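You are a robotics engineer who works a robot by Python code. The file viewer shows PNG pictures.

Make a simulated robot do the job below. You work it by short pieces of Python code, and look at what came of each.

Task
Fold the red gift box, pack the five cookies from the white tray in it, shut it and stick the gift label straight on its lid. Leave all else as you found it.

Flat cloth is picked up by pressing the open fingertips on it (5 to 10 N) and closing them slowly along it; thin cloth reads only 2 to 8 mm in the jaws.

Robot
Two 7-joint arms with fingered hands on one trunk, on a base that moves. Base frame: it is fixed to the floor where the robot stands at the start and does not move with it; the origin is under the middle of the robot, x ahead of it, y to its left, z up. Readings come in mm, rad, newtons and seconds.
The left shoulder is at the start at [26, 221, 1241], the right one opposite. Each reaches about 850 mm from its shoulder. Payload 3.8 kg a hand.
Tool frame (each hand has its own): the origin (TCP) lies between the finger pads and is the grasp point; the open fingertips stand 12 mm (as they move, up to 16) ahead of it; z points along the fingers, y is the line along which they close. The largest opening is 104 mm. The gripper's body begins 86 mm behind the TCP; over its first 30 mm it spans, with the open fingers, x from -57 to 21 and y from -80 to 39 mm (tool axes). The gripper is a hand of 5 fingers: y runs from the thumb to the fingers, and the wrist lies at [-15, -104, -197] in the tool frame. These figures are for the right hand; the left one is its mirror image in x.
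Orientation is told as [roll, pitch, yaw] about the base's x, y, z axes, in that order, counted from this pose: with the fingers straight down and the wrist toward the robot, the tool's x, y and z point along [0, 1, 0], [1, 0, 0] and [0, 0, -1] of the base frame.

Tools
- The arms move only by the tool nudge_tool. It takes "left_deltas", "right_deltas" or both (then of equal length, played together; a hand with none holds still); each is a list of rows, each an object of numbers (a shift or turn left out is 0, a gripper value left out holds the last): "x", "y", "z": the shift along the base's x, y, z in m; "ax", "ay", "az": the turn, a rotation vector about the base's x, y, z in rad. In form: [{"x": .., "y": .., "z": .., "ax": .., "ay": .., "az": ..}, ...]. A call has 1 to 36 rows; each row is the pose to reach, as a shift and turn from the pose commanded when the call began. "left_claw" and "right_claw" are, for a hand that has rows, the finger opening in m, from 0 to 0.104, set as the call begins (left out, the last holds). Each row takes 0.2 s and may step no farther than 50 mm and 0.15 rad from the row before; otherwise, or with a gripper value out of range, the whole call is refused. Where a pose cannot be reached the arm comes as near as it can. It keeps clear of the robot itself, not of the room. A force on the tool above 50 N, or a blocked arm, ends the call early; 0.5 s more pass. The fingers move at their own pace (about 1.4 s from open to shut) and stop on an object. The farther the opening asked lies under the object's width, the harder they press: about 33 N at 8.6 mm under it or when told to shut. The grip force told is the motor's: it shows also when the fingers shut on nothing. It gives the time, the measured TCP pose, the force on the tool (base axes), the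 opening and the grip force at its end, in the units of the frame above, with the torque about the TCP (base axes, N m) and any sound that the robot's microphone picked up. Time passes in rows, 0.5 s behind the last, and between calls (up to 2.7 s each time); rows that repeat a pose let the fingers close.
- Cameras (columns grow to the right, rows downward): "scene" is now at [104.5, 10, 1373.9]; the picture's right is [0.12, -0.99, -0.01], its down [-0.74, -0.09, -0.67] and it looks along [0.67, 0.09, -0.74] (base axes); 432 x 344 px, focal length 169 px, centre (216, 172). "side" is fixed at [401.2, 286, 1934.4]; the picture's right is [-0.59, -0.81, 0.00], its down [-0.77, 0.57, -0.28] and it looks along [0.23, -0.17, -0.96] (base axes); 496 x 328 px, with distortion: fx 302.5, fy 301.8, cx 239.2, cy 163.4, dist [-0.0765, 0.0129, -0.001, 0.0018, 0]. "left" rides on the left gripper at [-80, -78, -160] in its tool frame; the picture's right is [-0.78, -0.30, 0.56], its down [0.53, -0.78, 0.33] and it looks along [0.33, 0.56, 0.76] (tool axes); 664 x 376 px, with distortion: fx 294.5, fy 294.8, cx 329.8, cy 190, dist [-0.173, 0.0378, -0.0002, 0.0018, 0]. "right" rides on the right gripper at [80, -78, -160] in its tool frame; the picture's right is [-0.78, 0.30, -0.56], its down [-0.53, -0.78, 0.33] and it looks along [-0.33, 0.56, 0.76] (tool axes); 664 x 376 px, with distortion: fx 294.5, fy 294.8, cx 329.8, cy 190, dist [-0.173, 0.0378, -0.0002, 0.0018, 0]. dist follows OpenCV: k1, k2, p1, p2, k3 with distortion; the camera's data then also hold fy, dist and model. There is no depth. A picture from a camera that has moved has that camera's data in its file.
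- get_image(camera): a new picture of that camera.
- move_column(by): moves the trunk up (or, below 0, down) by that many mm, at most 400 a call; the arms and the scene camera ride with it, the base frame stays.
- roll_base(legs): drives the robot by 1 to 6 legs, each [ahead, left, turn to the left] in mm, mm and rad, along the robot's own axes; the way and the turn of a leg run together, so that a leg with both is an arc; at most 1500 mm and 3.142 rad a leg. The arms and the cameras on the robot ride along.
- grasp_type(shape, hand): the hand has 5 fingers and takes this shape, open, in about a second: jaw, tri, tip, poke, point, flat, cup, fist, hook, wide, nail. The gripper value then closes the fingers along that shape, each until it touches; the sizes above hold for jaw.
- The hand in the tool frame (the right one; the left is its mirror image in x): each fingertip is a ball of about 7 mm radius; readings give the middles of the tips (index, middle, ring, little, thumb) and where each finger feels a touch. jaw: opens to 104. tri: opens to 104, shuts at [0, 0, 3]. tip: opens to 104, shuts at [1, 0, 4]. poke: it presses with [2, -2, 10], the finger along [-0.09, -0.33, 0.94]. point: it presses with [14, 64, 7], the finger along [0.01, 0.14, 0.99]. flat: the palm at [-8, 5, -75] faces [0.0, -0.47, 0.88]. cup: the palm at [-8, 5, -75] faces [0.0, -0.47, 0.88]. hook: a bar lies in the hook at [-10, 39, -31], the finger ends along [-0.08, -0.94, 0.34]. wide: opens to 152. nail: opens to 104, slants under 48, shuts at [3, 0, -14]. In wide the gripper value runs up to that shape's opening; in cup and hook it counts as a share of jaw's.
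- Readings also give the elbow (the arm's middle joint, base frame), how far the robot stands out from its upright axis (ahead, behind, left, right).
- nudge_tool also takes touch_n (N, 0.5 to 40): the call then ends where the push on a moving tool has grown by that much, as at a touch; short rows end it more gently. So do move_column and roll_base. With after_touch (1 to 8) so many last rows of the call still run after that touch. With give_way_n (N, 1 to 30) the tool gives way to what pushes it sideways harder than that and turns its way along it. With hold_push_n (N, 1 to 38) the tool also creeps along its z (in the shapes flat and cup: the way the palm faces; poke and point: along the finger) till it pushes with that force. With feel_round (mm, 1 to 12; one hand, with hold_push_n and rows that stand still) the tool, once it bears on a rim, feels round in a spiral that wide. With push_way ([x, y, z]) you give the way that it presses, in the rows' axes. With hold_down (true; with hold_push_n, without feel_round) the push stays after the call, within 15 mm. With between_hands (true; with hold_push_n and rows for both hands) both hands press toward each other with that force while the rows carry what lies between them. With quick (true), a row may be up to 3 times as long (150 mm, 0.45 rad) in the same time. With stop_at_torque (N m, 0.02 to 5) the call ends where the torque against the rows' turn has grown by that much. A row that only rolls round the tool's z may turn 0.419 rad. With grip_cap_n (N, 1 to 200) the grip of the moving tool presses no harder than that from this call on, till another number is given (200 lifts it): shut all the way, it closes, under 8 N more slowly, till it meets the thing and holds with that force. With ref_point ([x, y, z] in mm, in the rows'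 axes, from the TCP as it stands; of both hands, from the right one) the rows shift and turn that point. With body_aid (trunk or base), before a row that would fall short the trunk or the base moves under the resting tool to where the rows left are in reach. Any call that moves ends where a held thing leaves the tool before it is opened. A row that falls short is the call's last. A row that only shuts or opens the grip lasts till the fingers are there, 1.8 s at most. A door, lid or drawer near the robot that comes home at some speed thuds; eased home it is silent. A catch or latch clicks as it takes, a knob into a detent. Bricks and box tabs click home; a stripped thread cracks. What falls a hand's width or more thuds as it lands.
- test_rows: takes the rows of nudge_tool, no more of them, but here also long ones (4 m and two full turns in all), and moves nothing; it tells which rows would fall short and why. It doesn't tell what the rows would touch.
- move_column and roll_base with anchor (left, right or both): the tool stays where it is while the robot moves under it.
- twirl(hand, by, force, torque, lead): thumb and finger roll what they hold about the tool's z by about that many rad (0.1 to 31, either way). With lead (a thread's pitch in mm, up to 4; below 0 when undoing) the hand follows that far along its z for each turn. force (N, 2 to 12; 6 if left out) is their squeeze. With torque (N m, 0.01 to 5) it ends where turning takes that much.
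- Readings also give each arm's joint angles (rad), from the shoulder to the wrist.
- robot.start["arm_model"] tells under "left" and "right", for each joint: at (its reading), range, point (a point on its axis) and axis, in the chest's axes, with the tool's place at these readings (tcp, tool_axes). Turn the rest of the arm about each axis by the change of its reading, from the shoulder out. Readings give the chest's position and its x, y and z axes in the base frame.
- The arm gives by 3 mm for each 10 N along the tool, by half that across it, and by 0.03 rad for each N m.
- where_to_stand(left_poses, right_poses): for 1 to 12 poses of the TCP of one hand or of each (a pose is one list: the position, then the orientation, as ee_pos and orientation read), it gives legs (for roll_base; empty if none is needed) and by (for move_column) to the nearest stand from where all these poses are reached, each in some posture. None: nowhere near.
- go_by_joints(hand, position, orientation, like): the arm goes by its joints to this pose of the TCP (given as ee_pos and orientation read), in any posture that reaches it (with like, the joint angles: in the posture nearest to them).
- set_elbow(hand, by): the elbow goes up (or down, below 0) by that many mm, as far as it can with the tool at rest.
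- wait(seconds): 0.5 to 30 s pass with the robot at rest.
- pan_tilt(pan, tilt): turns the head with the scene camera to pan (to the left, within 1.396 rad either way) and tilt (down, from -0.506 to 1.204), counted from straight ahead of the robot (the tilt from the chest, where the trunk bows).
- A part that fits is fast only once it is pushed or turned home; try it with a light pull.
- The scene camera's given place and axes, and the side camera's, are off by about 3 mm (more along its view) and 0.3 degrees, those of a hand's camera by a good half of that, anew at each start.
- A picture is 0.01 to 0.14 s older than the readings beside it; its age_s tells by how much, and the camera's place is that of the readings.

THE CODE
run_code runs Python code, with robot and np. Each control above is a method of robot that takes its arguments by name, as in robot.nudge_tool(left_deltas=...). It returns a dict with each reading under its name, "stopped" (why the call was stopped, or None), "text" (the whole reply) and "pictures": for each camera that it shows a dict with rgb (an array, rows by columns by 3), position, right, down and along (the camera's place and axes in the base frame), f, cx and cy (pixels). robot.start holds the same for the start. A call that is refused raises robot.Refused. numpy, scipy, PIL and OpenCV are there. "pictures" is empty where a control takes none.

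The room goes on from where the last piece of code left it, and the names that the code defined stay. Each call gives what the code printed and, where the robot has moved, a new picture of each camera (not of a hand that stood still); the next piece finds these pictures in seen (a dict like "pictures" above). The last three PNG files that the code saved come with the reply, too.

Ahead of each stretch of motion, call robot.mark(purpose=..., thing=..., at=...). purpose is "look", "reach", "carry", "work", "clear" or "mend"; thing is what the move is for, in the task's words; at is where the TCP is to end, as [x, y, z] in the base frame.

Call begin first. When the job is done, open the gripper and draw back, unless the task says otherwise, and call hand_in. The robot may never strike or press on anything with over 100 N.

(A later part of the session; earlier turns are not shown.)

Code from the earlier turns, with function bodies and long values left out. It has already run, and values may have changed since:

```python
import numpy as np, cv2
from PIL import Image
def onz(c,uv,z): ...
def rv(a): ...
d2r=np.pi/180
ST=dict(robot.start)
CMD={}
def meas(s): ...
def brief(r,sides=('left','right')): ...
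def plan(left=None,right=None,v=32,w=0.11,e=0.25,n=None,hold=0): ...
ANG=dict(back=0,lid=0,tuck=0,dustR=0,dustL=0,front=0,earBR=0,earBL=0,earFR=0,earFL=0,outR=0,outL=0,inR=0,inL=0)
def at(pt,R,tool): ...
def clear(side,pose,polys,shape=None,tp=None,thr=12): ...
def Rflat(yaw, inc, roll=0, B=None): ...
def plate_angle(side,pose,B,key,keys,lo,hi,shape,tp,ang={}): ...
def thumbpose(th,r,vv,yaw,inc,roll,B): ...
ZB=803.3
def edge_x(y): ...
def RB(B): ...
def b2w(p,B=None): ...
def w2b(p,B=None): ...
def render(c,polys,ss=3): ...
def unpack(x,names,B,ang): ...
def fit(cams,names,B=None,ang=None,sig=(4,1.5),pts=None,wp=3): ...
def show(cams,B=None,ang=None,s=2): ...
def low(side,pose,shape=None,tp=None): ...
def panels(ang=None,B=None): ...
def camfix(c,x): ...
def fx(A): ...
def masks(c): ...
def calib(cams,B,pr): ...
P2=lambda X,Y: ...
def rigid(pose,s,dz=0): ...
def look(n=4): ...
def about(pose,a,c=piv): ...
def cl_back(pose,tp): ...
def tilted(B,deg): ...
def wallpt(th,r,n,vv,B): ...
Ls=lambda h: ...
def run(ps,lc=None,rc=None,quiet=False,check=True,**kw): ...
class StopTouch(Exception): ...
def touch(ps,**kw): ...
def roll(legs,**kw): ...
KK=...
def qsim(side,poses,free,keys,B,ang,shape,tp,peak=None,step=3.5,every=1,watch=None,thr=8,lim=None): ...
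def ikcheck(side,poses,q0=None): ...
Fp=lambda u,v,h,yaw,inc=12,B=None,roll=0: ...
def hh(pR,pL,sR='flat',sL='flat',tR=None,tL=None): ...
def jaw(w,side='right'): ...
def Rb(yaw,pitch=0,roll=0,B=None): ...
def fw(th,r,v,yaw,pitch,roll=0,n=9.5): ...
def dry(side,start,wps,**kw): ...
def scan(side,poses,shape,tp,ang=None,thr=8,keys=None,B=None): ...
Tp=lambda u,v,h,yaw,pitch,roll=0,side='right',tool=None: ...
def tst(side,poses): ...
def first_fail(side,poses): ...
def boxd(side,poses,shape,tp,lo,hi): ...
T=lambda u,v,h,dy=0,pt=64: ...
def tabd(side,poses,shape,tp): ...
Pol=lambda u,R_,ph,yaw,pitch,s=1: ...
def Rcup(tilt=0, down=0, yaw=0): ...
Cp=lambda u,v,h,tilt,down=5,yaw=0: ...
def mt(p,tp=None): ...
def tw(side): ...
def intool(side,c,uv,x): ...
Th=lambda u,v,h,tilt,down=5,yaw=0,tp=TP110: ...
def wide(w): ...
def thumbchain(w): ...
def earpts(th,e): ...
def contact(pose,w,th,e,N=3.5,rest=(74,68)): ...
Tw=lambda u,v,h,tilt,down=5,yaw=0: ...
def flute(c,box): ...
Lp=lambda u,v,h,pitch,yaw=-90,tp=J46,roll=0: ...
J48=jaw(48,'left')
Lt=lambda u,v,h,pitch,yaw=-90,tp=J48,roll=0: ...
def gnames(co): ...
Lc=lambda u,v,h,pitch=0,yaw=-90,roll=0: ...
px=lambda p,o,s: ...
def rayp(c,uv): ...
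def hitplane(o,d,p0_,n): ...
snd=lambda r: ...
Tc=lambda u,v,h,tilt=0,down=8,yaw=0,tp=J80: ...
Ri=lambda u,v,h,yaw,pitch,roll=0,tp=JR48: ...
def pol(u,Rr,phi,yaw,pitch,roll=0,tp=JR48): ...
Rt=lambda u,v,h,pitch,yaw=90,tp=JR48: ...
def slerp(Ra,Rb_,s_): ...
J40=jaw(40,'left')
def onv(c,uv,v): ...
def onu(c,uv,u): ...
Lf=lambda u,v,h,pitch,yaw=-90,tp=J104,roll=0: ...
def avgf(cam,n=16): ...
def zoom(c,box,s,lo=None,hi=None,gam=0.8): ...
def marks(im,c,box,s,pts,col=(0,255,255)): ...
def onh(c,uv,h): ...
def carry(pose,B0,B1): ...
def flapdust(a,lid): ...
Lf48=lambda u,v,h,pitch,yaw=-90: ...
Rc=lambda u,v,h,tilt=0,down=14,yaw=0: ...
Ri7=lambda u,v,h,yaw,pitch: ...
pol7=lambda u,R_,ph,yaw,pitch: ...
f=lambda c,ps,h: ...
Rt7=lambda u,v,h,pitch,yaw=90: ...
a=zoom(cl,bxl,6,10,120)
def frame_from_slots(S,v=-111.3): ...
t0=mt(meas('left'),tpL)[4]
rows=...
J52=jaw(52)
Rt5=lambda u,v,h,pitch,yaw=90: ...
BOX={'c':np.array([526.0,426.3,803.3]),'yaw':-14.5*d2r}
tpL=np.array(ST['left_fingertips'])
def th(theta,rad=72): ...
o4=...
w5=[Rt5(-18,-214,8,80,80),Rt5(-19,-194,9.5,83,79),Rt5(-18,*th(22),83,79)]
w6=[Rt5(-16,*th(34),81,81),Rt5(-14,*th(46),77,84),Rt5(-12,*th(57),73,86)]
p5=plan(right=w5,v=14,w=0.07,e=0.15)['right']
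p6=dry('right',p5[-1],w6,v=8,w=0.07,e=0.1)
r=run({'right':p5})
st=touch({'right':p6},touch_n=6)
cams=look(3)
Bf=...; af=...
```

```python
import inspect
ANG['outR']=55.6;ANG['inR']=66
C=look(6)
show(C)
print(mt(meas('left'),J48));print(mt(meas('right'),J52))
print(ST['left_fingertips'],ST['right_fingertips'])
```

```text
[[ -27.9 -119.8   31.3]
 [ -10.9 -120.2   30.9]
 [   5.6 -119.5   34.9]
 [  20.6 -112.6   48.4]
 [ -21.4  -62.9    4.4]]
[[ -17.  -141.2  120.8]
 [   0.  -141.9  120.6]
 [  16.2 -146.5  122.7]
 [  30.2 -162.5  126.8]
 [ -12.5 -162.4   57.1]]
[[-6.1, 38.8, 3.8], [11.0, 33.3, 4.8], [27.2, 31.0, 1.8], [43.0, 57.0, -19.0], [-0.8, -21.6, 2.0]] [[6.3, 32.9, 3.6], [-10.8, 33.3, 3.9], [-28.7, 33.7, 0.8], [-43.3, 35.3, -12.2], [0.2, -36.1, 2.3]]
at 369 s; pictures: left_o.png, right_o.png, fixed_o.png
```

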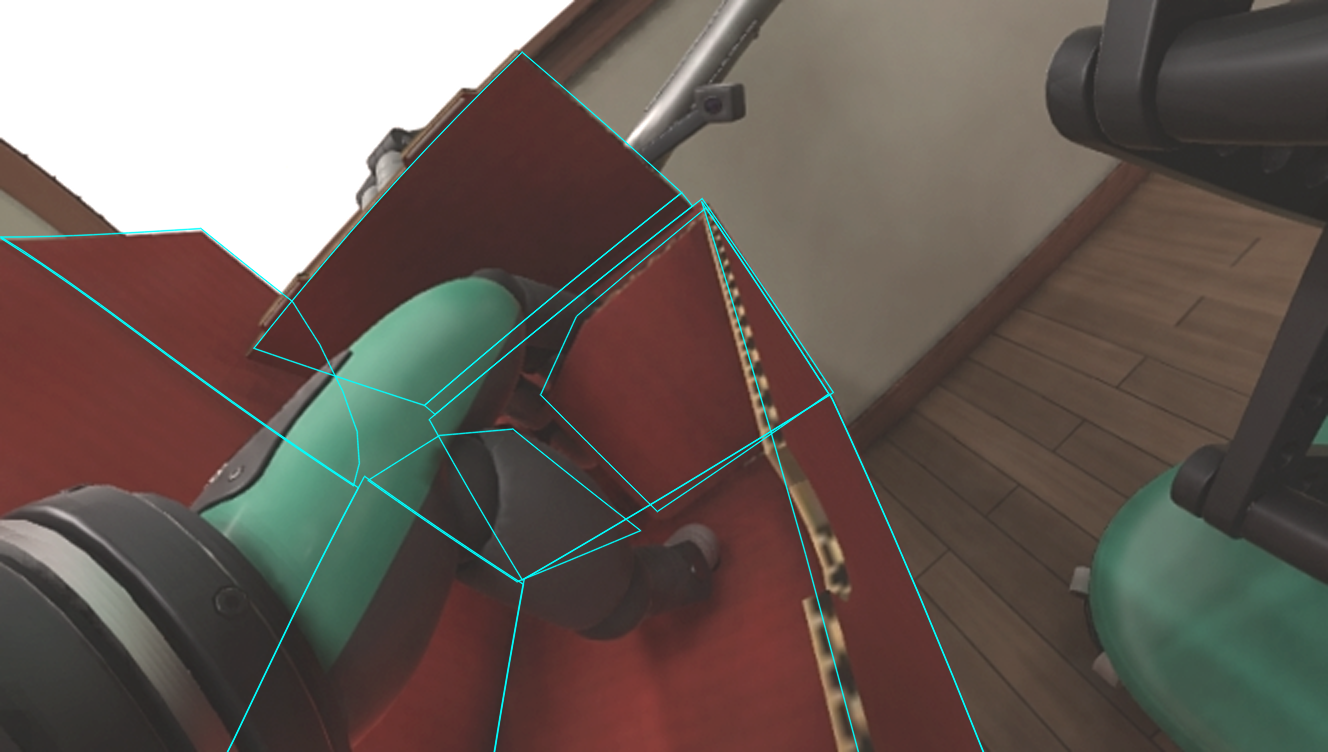

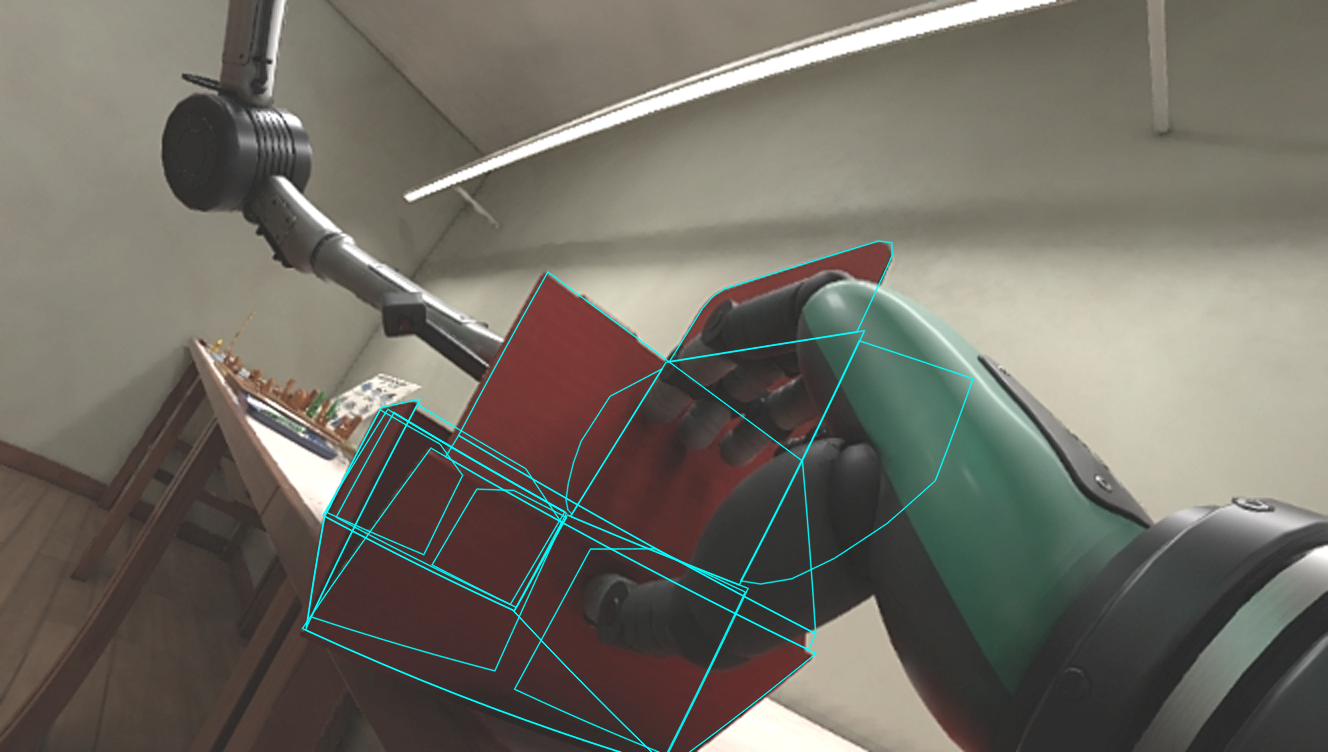

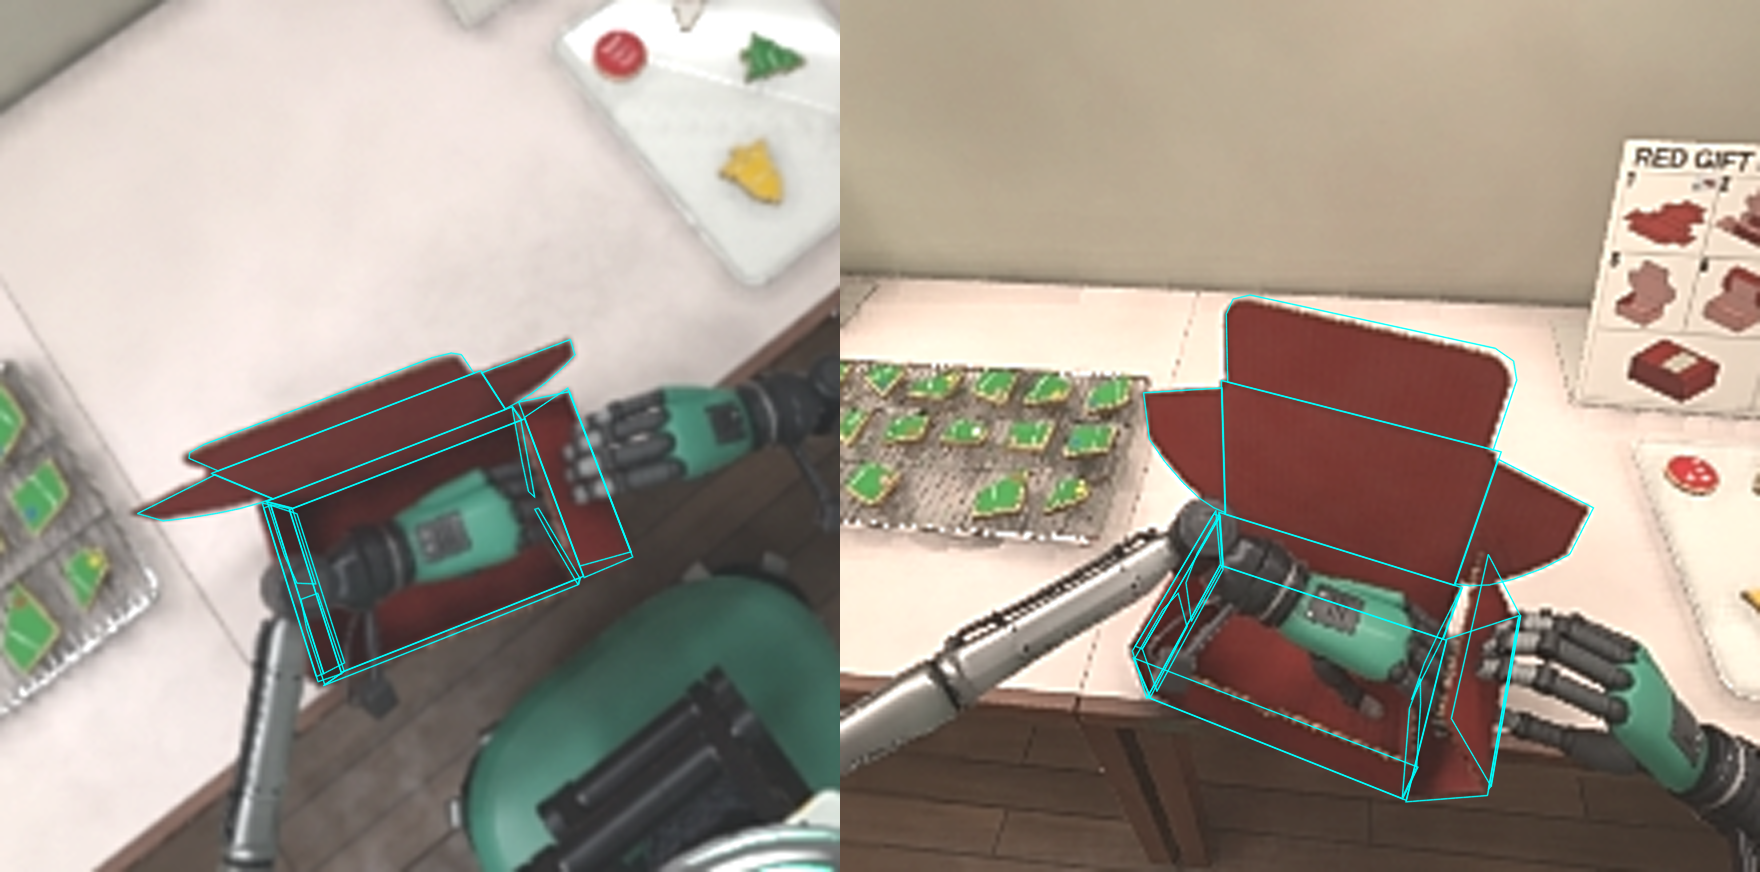

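```python
print(w2b(meas('left')[0]))
J44=jaw(44,'left')
wp=[Lc(-21,-86,50,25),Lc(-19,-70,84,20),Lc(-10,-20,80,10,-86),Lc(2,45,45,2,-81),Lc(4,60,26,0,-80)]
ps=plan(left=wp,v=36)
print(len(ps['left']),tst('left',ps['left']))
pR=meas('right')
for p in ps['left']:
    print(mt(p,J44)[[0,2,3,4]].round().astype(int).tolist(),hh(pR,p,'wide','jaw',J52,J44))
pl=panels()
for k in ['earFR','earBR','outR','inR']:
    print(k,w2b(pl[k]).round().astype(int).tolist())
```

```text
[-21.63 -90.5   20.8 ]
8 ok
[[-28, -116, 46], [6, -116, 50], [21, -110, 64], [-22, -63, 22]] (18, 9, 18)
[[-26, -109, 75], [7, -109, 79], [22, -103, 93], [-20, -54, 53]] (7, 9, 18)
[[-23, -91, 89], [10, -90, 93], [25, -86, 107], [-18, -35, 72]] (24, 24, 18)
[[-17, -62, 84], [16, -61, 88], [31, -57, 102], [-14, -4, 73]] (47, 24, 18)
[[-10, -32, 76], [23, -30, 79], [38, -26, 94], [-9, 27, 68]] (74, 24, 18)
[[-3, -1, 56], [30, 3, 60], [45, 6, 75], [-5, 58, 53]] (107, 24, 18)
[[2, 21, 37], [35, 25, 40], [49, 28, 55], [-2, 80, 36]] (132, 24, 18)
[[3, 30, 22], [36, 35, 26], [51, 38, 41], [-1, 90, 23]] (146, 24, 3)
earFR [[-78, -114, 3], [-6, -101, 9], [-10, -101, 71], [-36, -105, 83], [-83, -114, 82]]
earBR [[78, -114, 3], [5, -101, 5], [6, -101, 68], [31, -105, 80], [79, -114, 82]]
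outR [[-79, -117, 0], [-79, -166, 70], [79, -166, 70], [79, -118, 0]]
inR [[-74, -166, 77], [-71, -123, 146], [71, -123, 146], [74, -166, 77]]
at 369 s; pictures: scene, side
```

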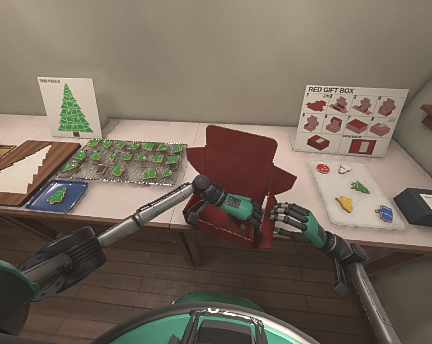

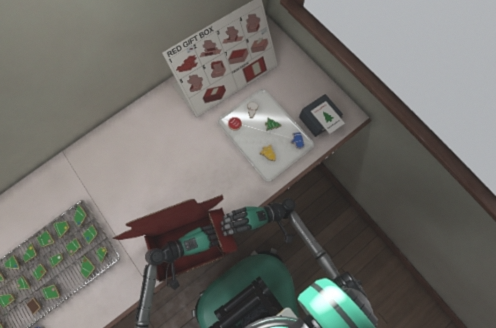

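```python
wp=[Lc(-21,-87,52,27),Lc(-20,-78,86,28),Lc(-14,-38,92,17,-87),Lc(0,35,52,3,-81),Lc(4,58,28,0,-80)]
ps=plan(left=wp,v=32)
for p in ps['left']:
    print(mt(p,J44)[[0,2,3,4]].round().astype(int).tolist(),hh(pR,p,'wide','jaw',J52,J44))
robot.mark(purpose='reach',thing='red gift box',at=wp[-1][0].tolist())
r=run(ps,lc=44)
brief(r,['right'])
C=look(4)
B,a=fit([C['side'],C['scene'],C['left']],['x','y','yaw','outR','inR'])
show(C,B,a)
```

```text
[[-28, -117, 45], [6, -116, 49], [21, -110, 62], [-22, -64, 20]] (19, 9, 18)
[[-27, -113, 71], [7, -112, 75], [22, -105, 88], [-21, -60, 45]] (7, 9, 18)
[[-26, -103, 97], [8, -102, 101], [23, -95, 114], [-20, -50, 71]] (19, 9, 21)
[[-22, -82, 98], [12, -81, 102], [27, -75, 116], [-18, -26, 78]] (37, 24, 20)
[[-16, -57, 94], [17, -55, 98], [32, -50, 112], [-14, 1, 80]] (56, 24, 18)
[[-9, -28, 78], [24, -25, 81], [39, -21, 96], [-10, 31, 69]] (80, 24, 18)
[[-2, 0, 54], [31, 5, 58], [45, 8, 73], [-5, 60, 51]] (109, 24, 18)
[[1, 19, 36], [34, 23, 40], [49, 26, 55], [-3, 78, 36]] (131, 24, 18)
[[3, 28, 24], [36, 33, 28], [51, 36, 43], [-1, 88, 25]] (143, 24, 3)
t 369.8 stopped: stopped in row 3 (left hand): the held thing left the tool; the commanded pose is now the measured one
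  left pos [483.  344.5 838.7] rpy [0.002, -0.468, -1.824] F [-0.1, -1.0, -0.5] M [0.01, 0.01, 0.0] w 44.3 g 0.1 cmd-meas [0. 0. 0.]
   | left joints allow a turn about the tool's z of: [2.269, -2.443]
   | stopped in row 3 (left hand): the held thing left the tool; the commanded pose is now the measured one
Traceback (most recent call last):
  File "code238", line 6, in <module>
    r=run(ps,lc=44)
  File "code55", line 18, in run
    if bad: brief(r,list(ps));raise RuntimeError('stopped') if not('touch_n' in kw) else StopTouch()
                              ^^^^^^^^^^^^^^^^^^^^^^^^^^^^^^^^^^^^^^^^^^^^^^^^^^^^^^^^^^^^^^^^^^^^^^
RuntimeError: stopped
at 370 s; pictures: scene, right, left, side
```

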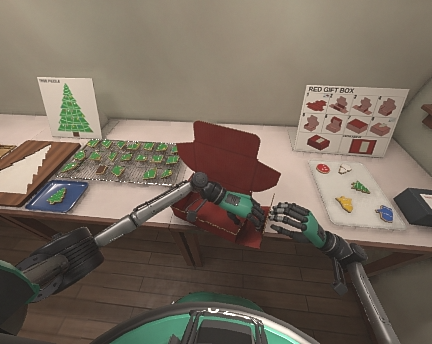

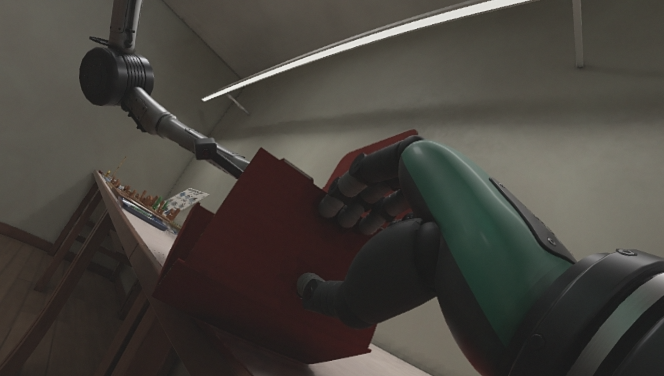

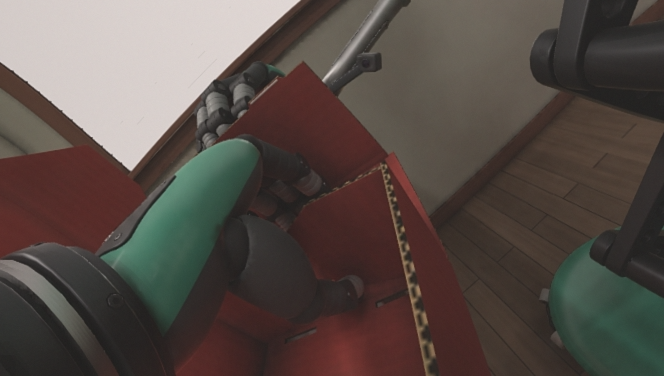

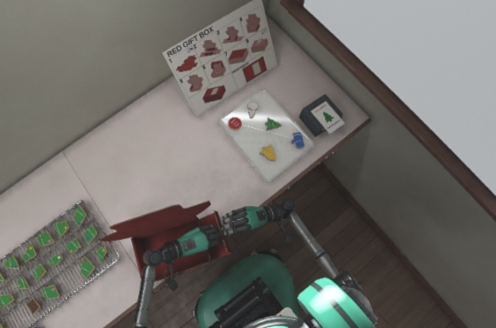

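```python
C=look(6)
B,a=fit([C['side'],C['scene'],C['left'],C['right']],['x','y','yaw','outR','inR'],ang={'outR':40},B={'c':np.array([528,445,803.3]),'yaw':-12*d2r})
B,a=fit([C['side'],C['scene'],C['left'],C['right']],['x','y','z','yaw','roll','pitch','outR','inR'],ang=a,B=B)
show(C,B,a)
print(ST['left_fingertips'],ST['left_touch'],ST['right_touch'])
```

```text
{'x': 544.0, 'y': 475.3, 'yaw': -16.9, 'outR': 30.5, 'inR': 65.9}
{'x': 544.1, 'y': 471.7, 'z': 797.7, 'yaw': -17.2, 'roll': -0.8, 'pitch': -0.4, 'outR': 33.4, 'inR': 63.0}
[[-5.6, 28.7, 3.2], [11.9, 29.2, 4.2], [26.9, 30.2, 0.8], [42.6, 31.8, -11.9], [0.1, -29.7, 3.3]] [[-10.4, 42.3, 11.0], None, None, [47.3, 38.7, -42.0], [-4.7, -23.9, 11.1]] [None, None, None, None, [-0.3, -31.7, 7.1]]
at 370 s; pictures: left_o.png, right_o.png, fixed_o.png
```

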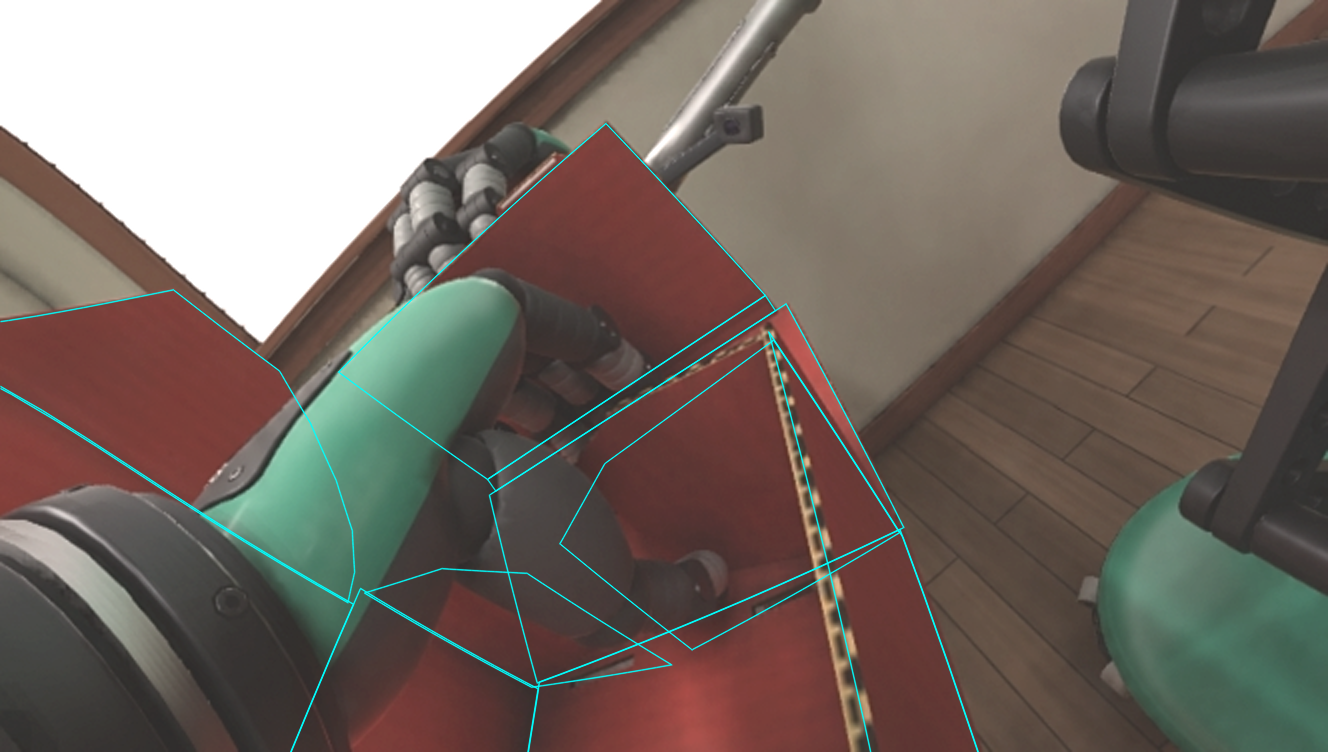

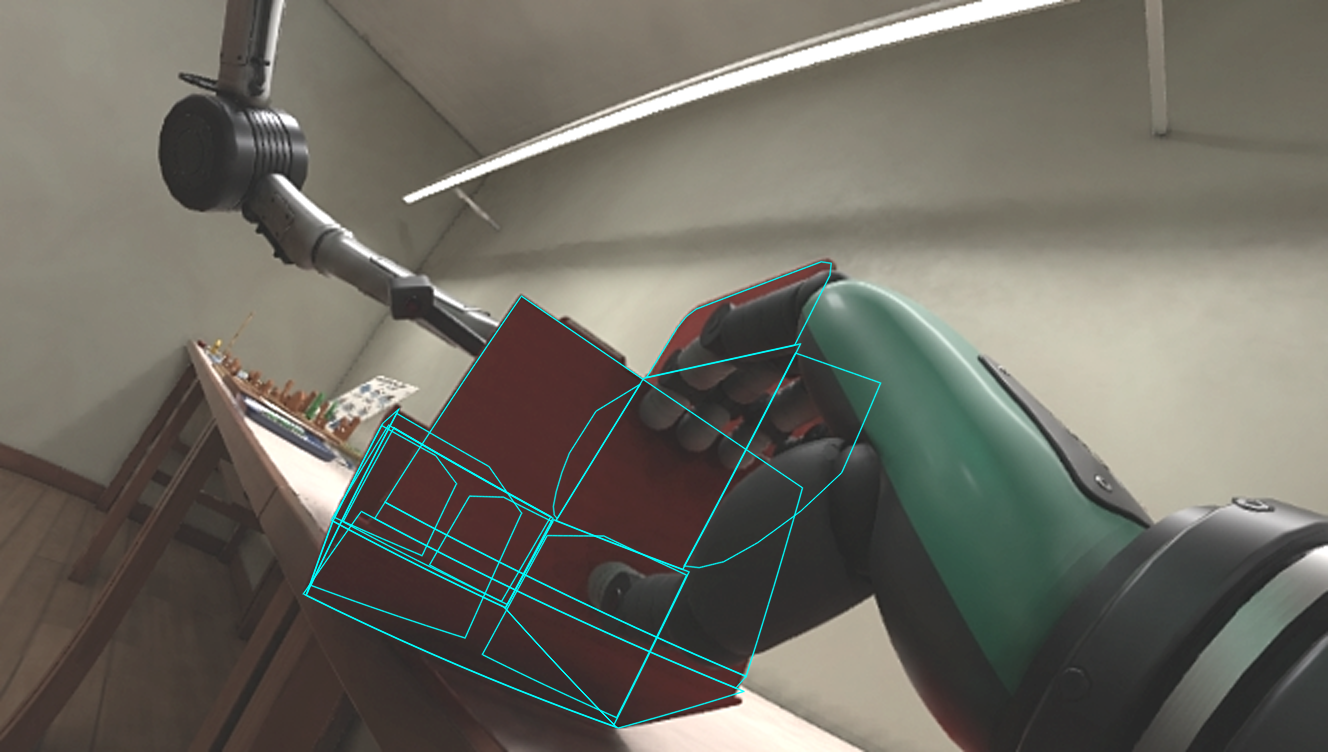

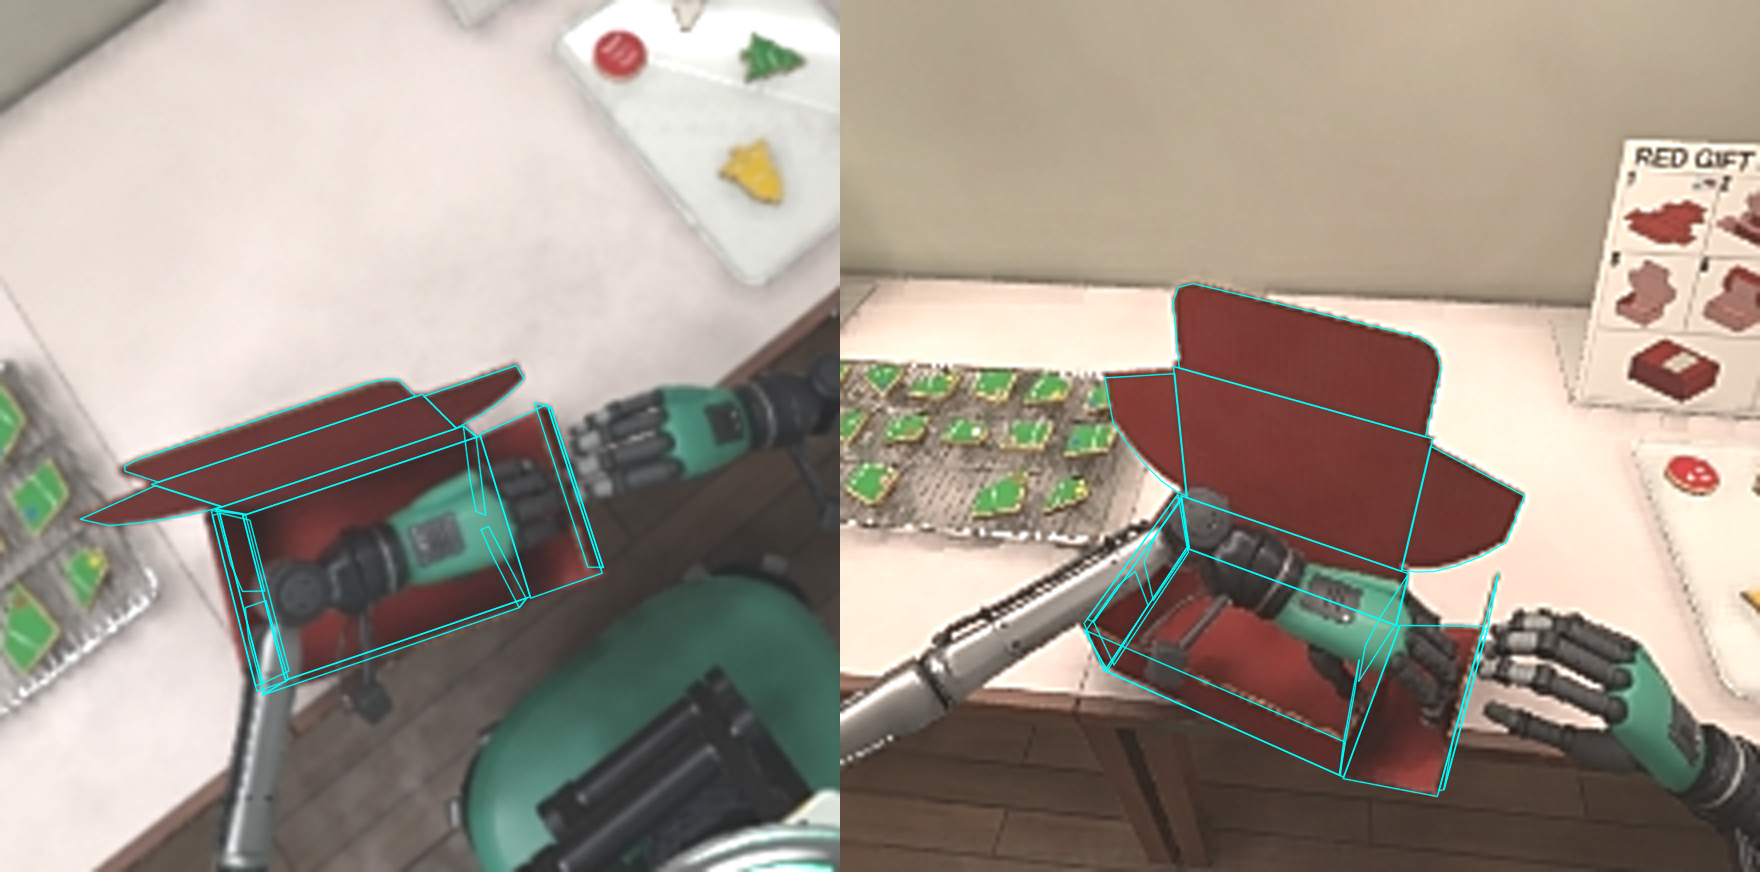

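```python
cl=avgf('left',12)
Image.fromarray(zoom(cl,(230,140,470,376),5,lo=5,hi=120)).save('z1.png')
cs=avgf('side',16);cc=avgf('scene',16)
Image.fromarray(np.concatenate([zoom(cs,(170,195,260,285),9,lo=15,hi=130),zoom(cc,(200,170,290,260),9,lo=15,hi=150)],1)).save('z2.png')
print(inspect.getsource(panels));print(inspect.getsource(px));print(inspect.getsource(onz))
```

```text
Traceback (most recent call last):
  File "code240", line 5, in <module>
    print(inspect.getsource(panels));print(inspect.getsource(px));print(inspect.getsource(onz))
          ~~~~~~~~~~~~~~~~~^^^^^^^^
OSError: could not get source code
at 370 s; pictures: z1.png, z2.png
```

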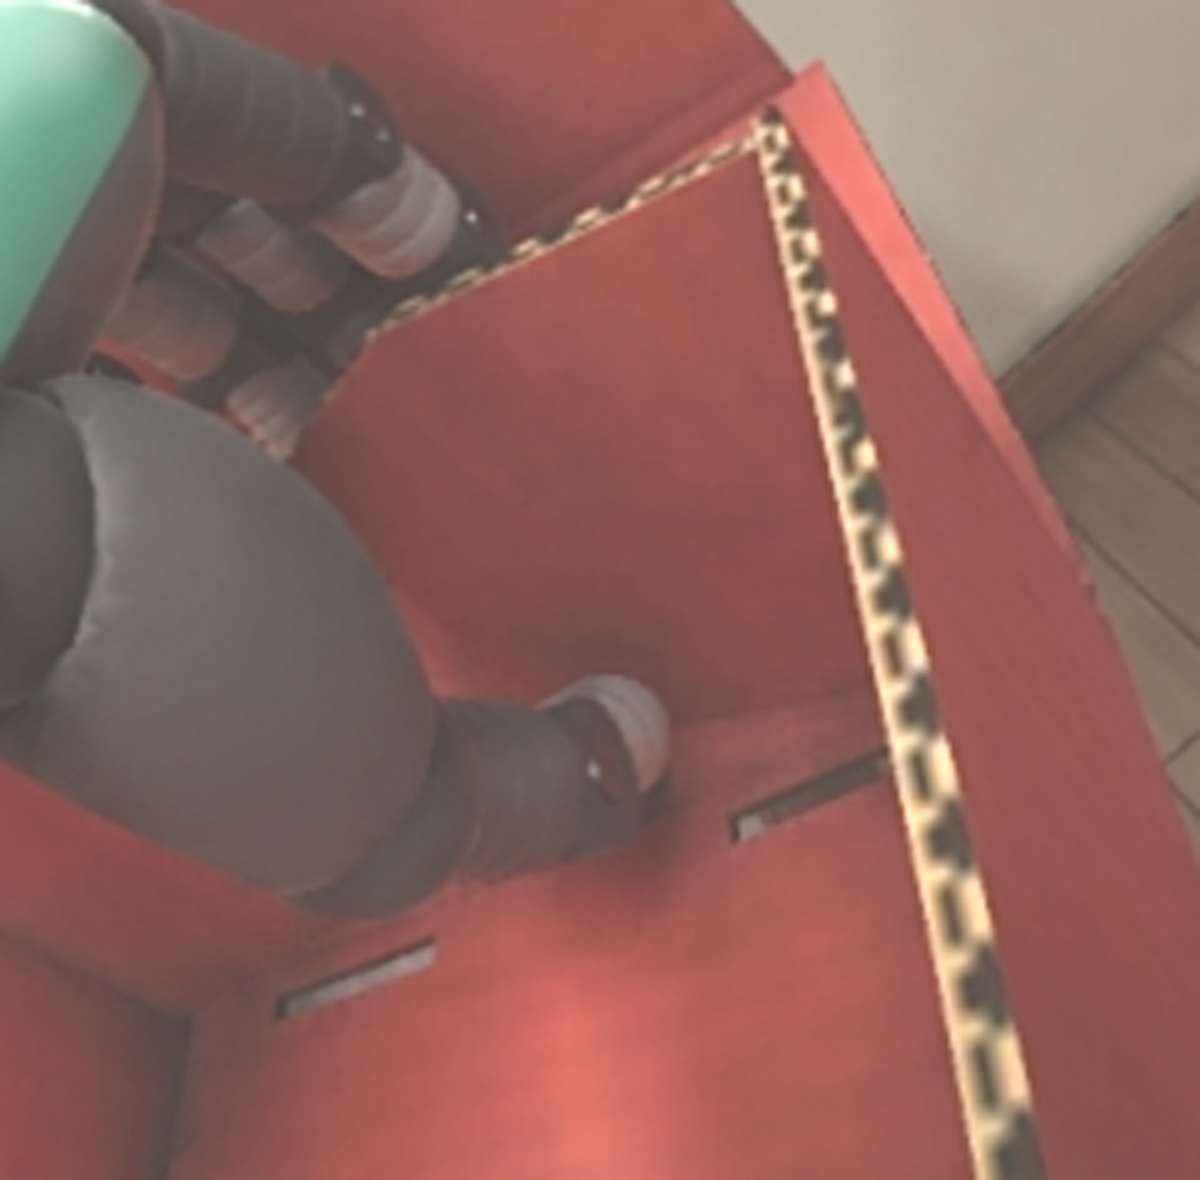

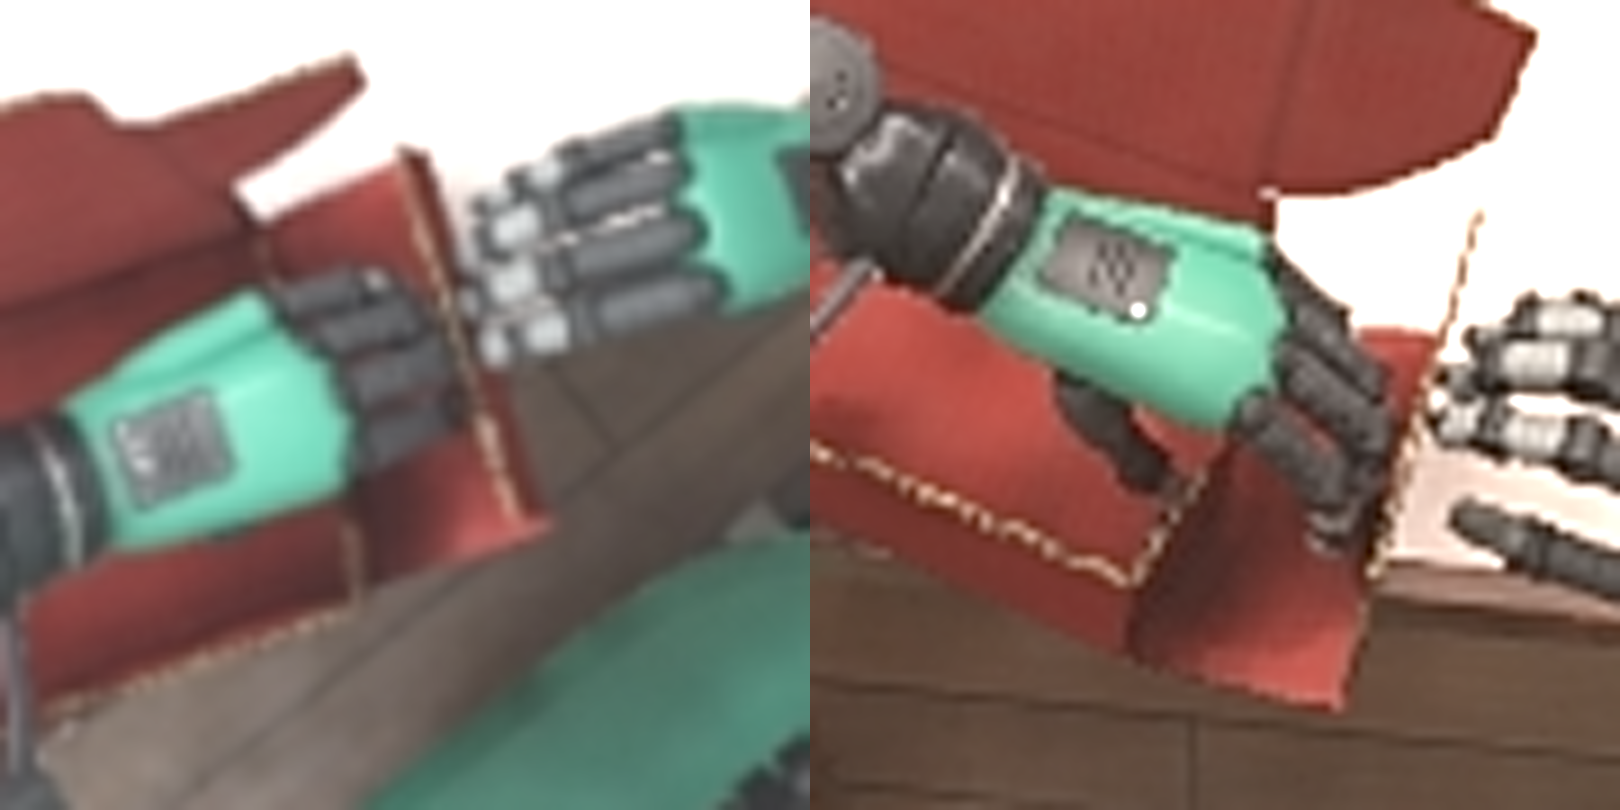

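```python
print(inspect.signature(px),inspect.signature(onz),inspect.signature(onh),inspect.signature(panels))
o=(230,140);s=5
P=lambda p:np.array([o[0]+(p[0]+0.5)/s-0.5,o[1]+(p[1]+0.5)/s-0.5])
S=np.array([onz(cl,P(p),ZB+1.3) for p in [(890,762),(733,828),(436,950),(278,1010)]]).reshape(4,3)
print(S,np.linalg.norm(np.diff(S,axis=0),axis=1))
Bs=frame_from_slots(S);print(Bs['c'],Bs['yaw']/d2r)
for p,h in [((765,130),82),((375,335),83),((292,452),70),((670,725),6),((880,685),4)]:
    print(p,w2b(onz(cl,P(p),ZB+h),Bs).round(1))
print(np.round([w2b(meas('left')[0]+meas('left')[1]@np.array(t),Bs) for t in ST['left_fingertips']],1))
print(np.round([w2b(meas('right')[0]+meas('right')[1]@np.array(t),Bs) for t in ST['right_fingertips']],1))
B,a=fit([C['side'],C['scene'],C['left'],C['right']],['outR','inR','lid','back'],ang={'outR':30},B=Bs)
show(C,Bs,{**a,'earFR':72,'earBR':76})
```

```text
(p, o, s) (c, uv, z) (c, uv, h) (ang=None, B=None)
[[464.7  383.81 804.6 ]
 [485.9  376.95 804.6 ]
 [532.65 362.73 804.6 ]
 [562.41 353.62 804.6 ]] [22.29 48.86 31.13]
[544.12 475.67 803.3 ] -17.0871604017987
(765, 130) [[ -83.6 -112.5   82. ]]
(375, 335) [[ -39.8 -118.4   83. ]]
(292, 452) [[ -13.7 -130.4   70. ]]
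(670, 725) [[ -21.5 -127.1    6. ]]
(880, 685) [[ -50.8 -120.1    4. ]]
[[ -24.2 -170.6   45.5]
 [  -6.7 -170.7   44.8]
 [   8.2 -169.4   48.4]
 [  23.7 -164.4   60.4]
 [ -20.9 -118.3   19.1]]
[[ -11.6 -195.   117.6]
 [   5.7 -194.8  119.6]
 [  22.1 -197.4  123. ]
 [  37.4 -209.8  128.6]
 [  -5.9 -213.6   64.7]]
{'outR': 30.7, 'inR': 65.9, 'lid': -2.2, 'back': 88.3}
at 370 s; pictures: left_o.png, right_o.png, fixed_o.png
```

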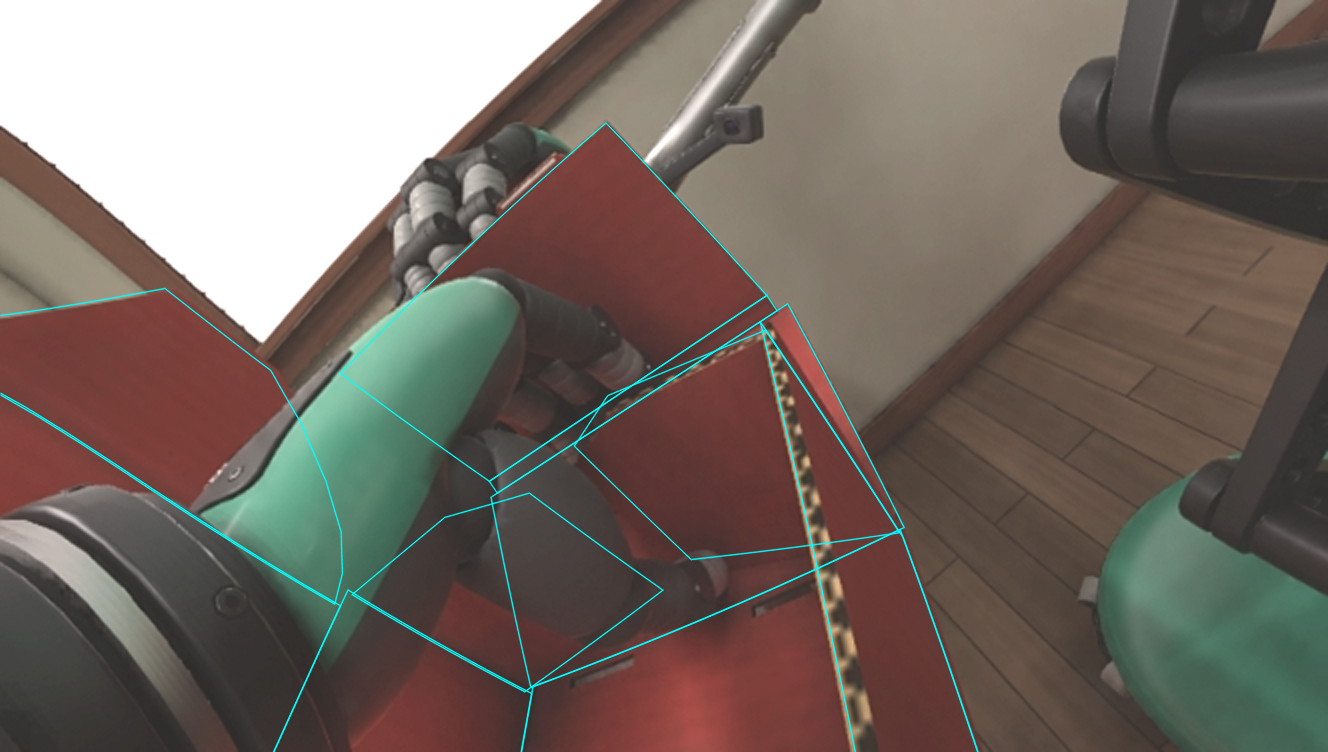

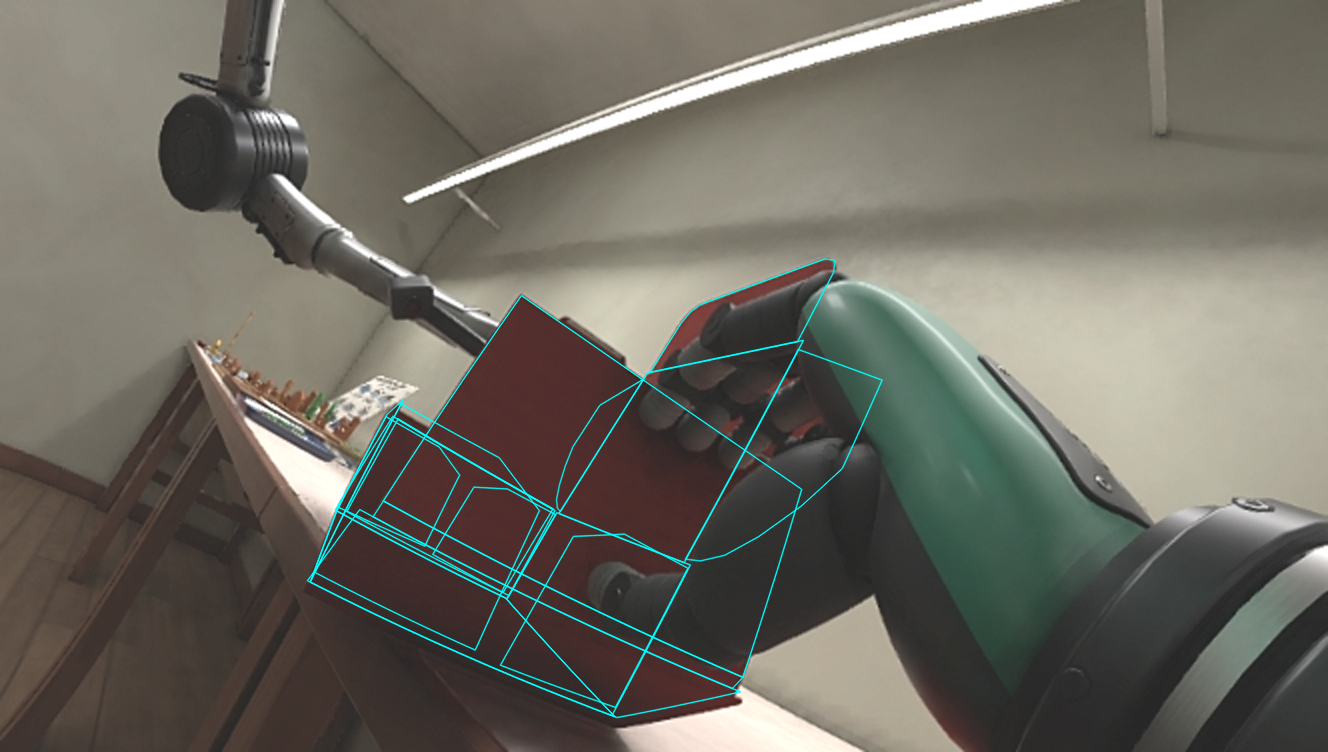

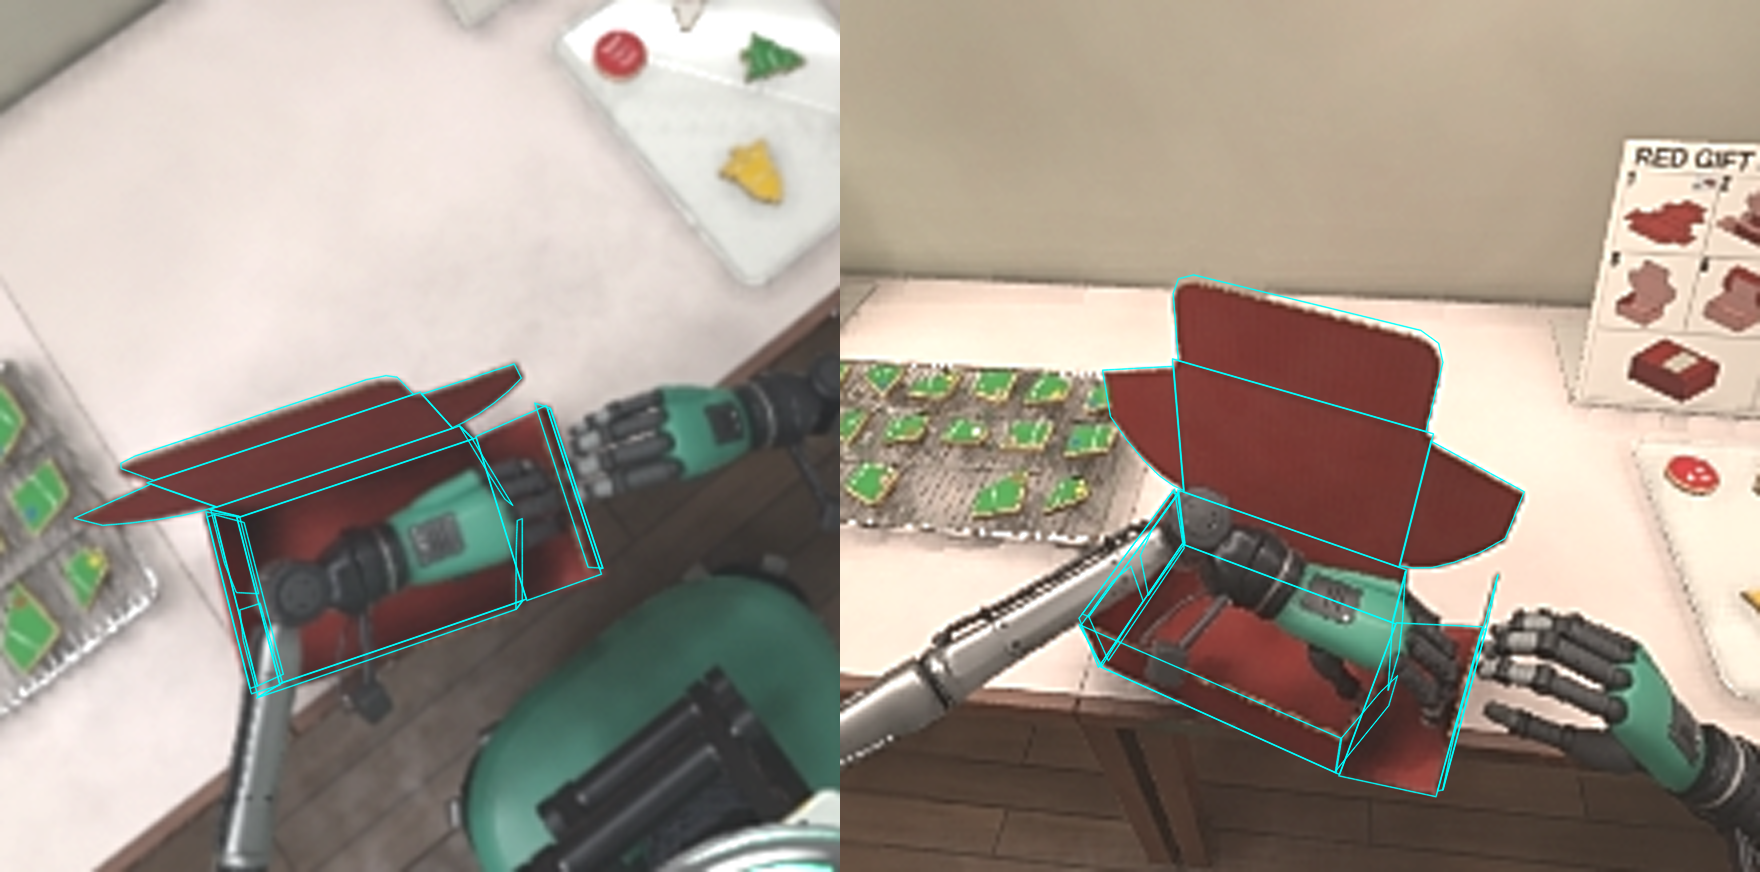

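```python
BOX.update(Bs);ANG.update(outR=30.7,inR=66,earFR=77,earBR=77)
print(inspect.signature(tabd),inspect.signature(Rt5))
CMD['left']=meas('left');print(w2b(CMD['left'][0]))
wp=[Lc(-21,-133,62,27,-88),Lc(-19,-108,90,27,-88),Lc(-14,-55,97,18,-86),Lc(0,30,55,3,-81),Lc(4,55,15,0,-80)]
ps=plan(left=wp,v=32)
print(tst('left',ps['left']))
for p in ps['left']:
    print(mt(p,J40)[[0,2,3,4]].round().astype(int).tolist(),hh(meas('right'),p,'wide','jaw',J52,J40))
for th_,pit in [(27,66),(27,70),(31,70),(40,72),(50,73),(60,70),(75,60)]:
    p=Rt5(-8,*th(th_,74),pit,88)
    print(th_,pit,mt(p,J52)[[1,4]].round().tolist(),tabd('right',[p],'wide',J52),tst('right',[p]))
```

```text
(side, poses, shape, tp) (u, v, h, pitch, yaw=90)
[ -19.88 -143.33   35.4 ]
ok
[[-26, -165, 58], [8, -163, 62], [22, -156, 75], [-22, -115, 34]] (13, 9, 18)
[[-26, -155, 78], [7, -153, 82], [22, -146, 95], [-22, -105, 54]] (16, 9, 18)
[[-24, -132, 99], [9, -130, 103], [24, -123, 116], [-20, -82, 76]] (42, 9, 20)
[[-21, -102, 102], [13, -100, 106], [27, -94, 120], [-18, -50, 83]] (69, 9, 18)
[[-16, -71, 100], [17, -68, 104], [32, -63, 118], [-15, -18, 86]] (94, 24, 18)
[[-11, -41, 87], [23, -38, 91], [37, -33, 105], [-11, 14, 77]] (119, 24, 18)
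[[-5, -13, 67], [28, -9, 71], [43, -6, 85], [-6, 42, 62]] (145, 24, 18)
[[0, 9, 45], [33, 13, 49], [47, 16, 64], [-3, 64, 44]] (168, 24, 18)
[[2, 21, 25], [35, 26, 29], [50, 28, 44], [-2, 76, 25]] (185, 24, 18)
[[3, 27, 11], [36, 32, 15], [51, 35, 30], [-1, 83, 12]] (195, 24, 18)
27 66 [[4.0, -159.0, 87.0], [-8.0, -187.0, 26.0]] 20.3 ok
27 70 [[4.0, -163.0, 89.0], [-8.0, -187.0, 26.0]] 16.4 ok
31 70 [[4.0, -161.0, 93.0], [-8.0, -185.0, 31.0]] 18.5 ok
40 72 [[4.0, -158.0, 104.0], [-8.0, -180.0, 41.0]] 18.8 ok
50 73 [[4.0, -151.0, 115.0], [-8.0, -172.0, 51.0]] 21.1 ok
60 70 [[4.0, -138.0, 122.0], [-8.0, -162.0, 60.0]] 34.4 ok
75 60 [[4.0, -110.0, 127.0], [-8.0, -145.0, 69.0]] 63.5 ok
at 370 s; pictures: scene, right, side
```

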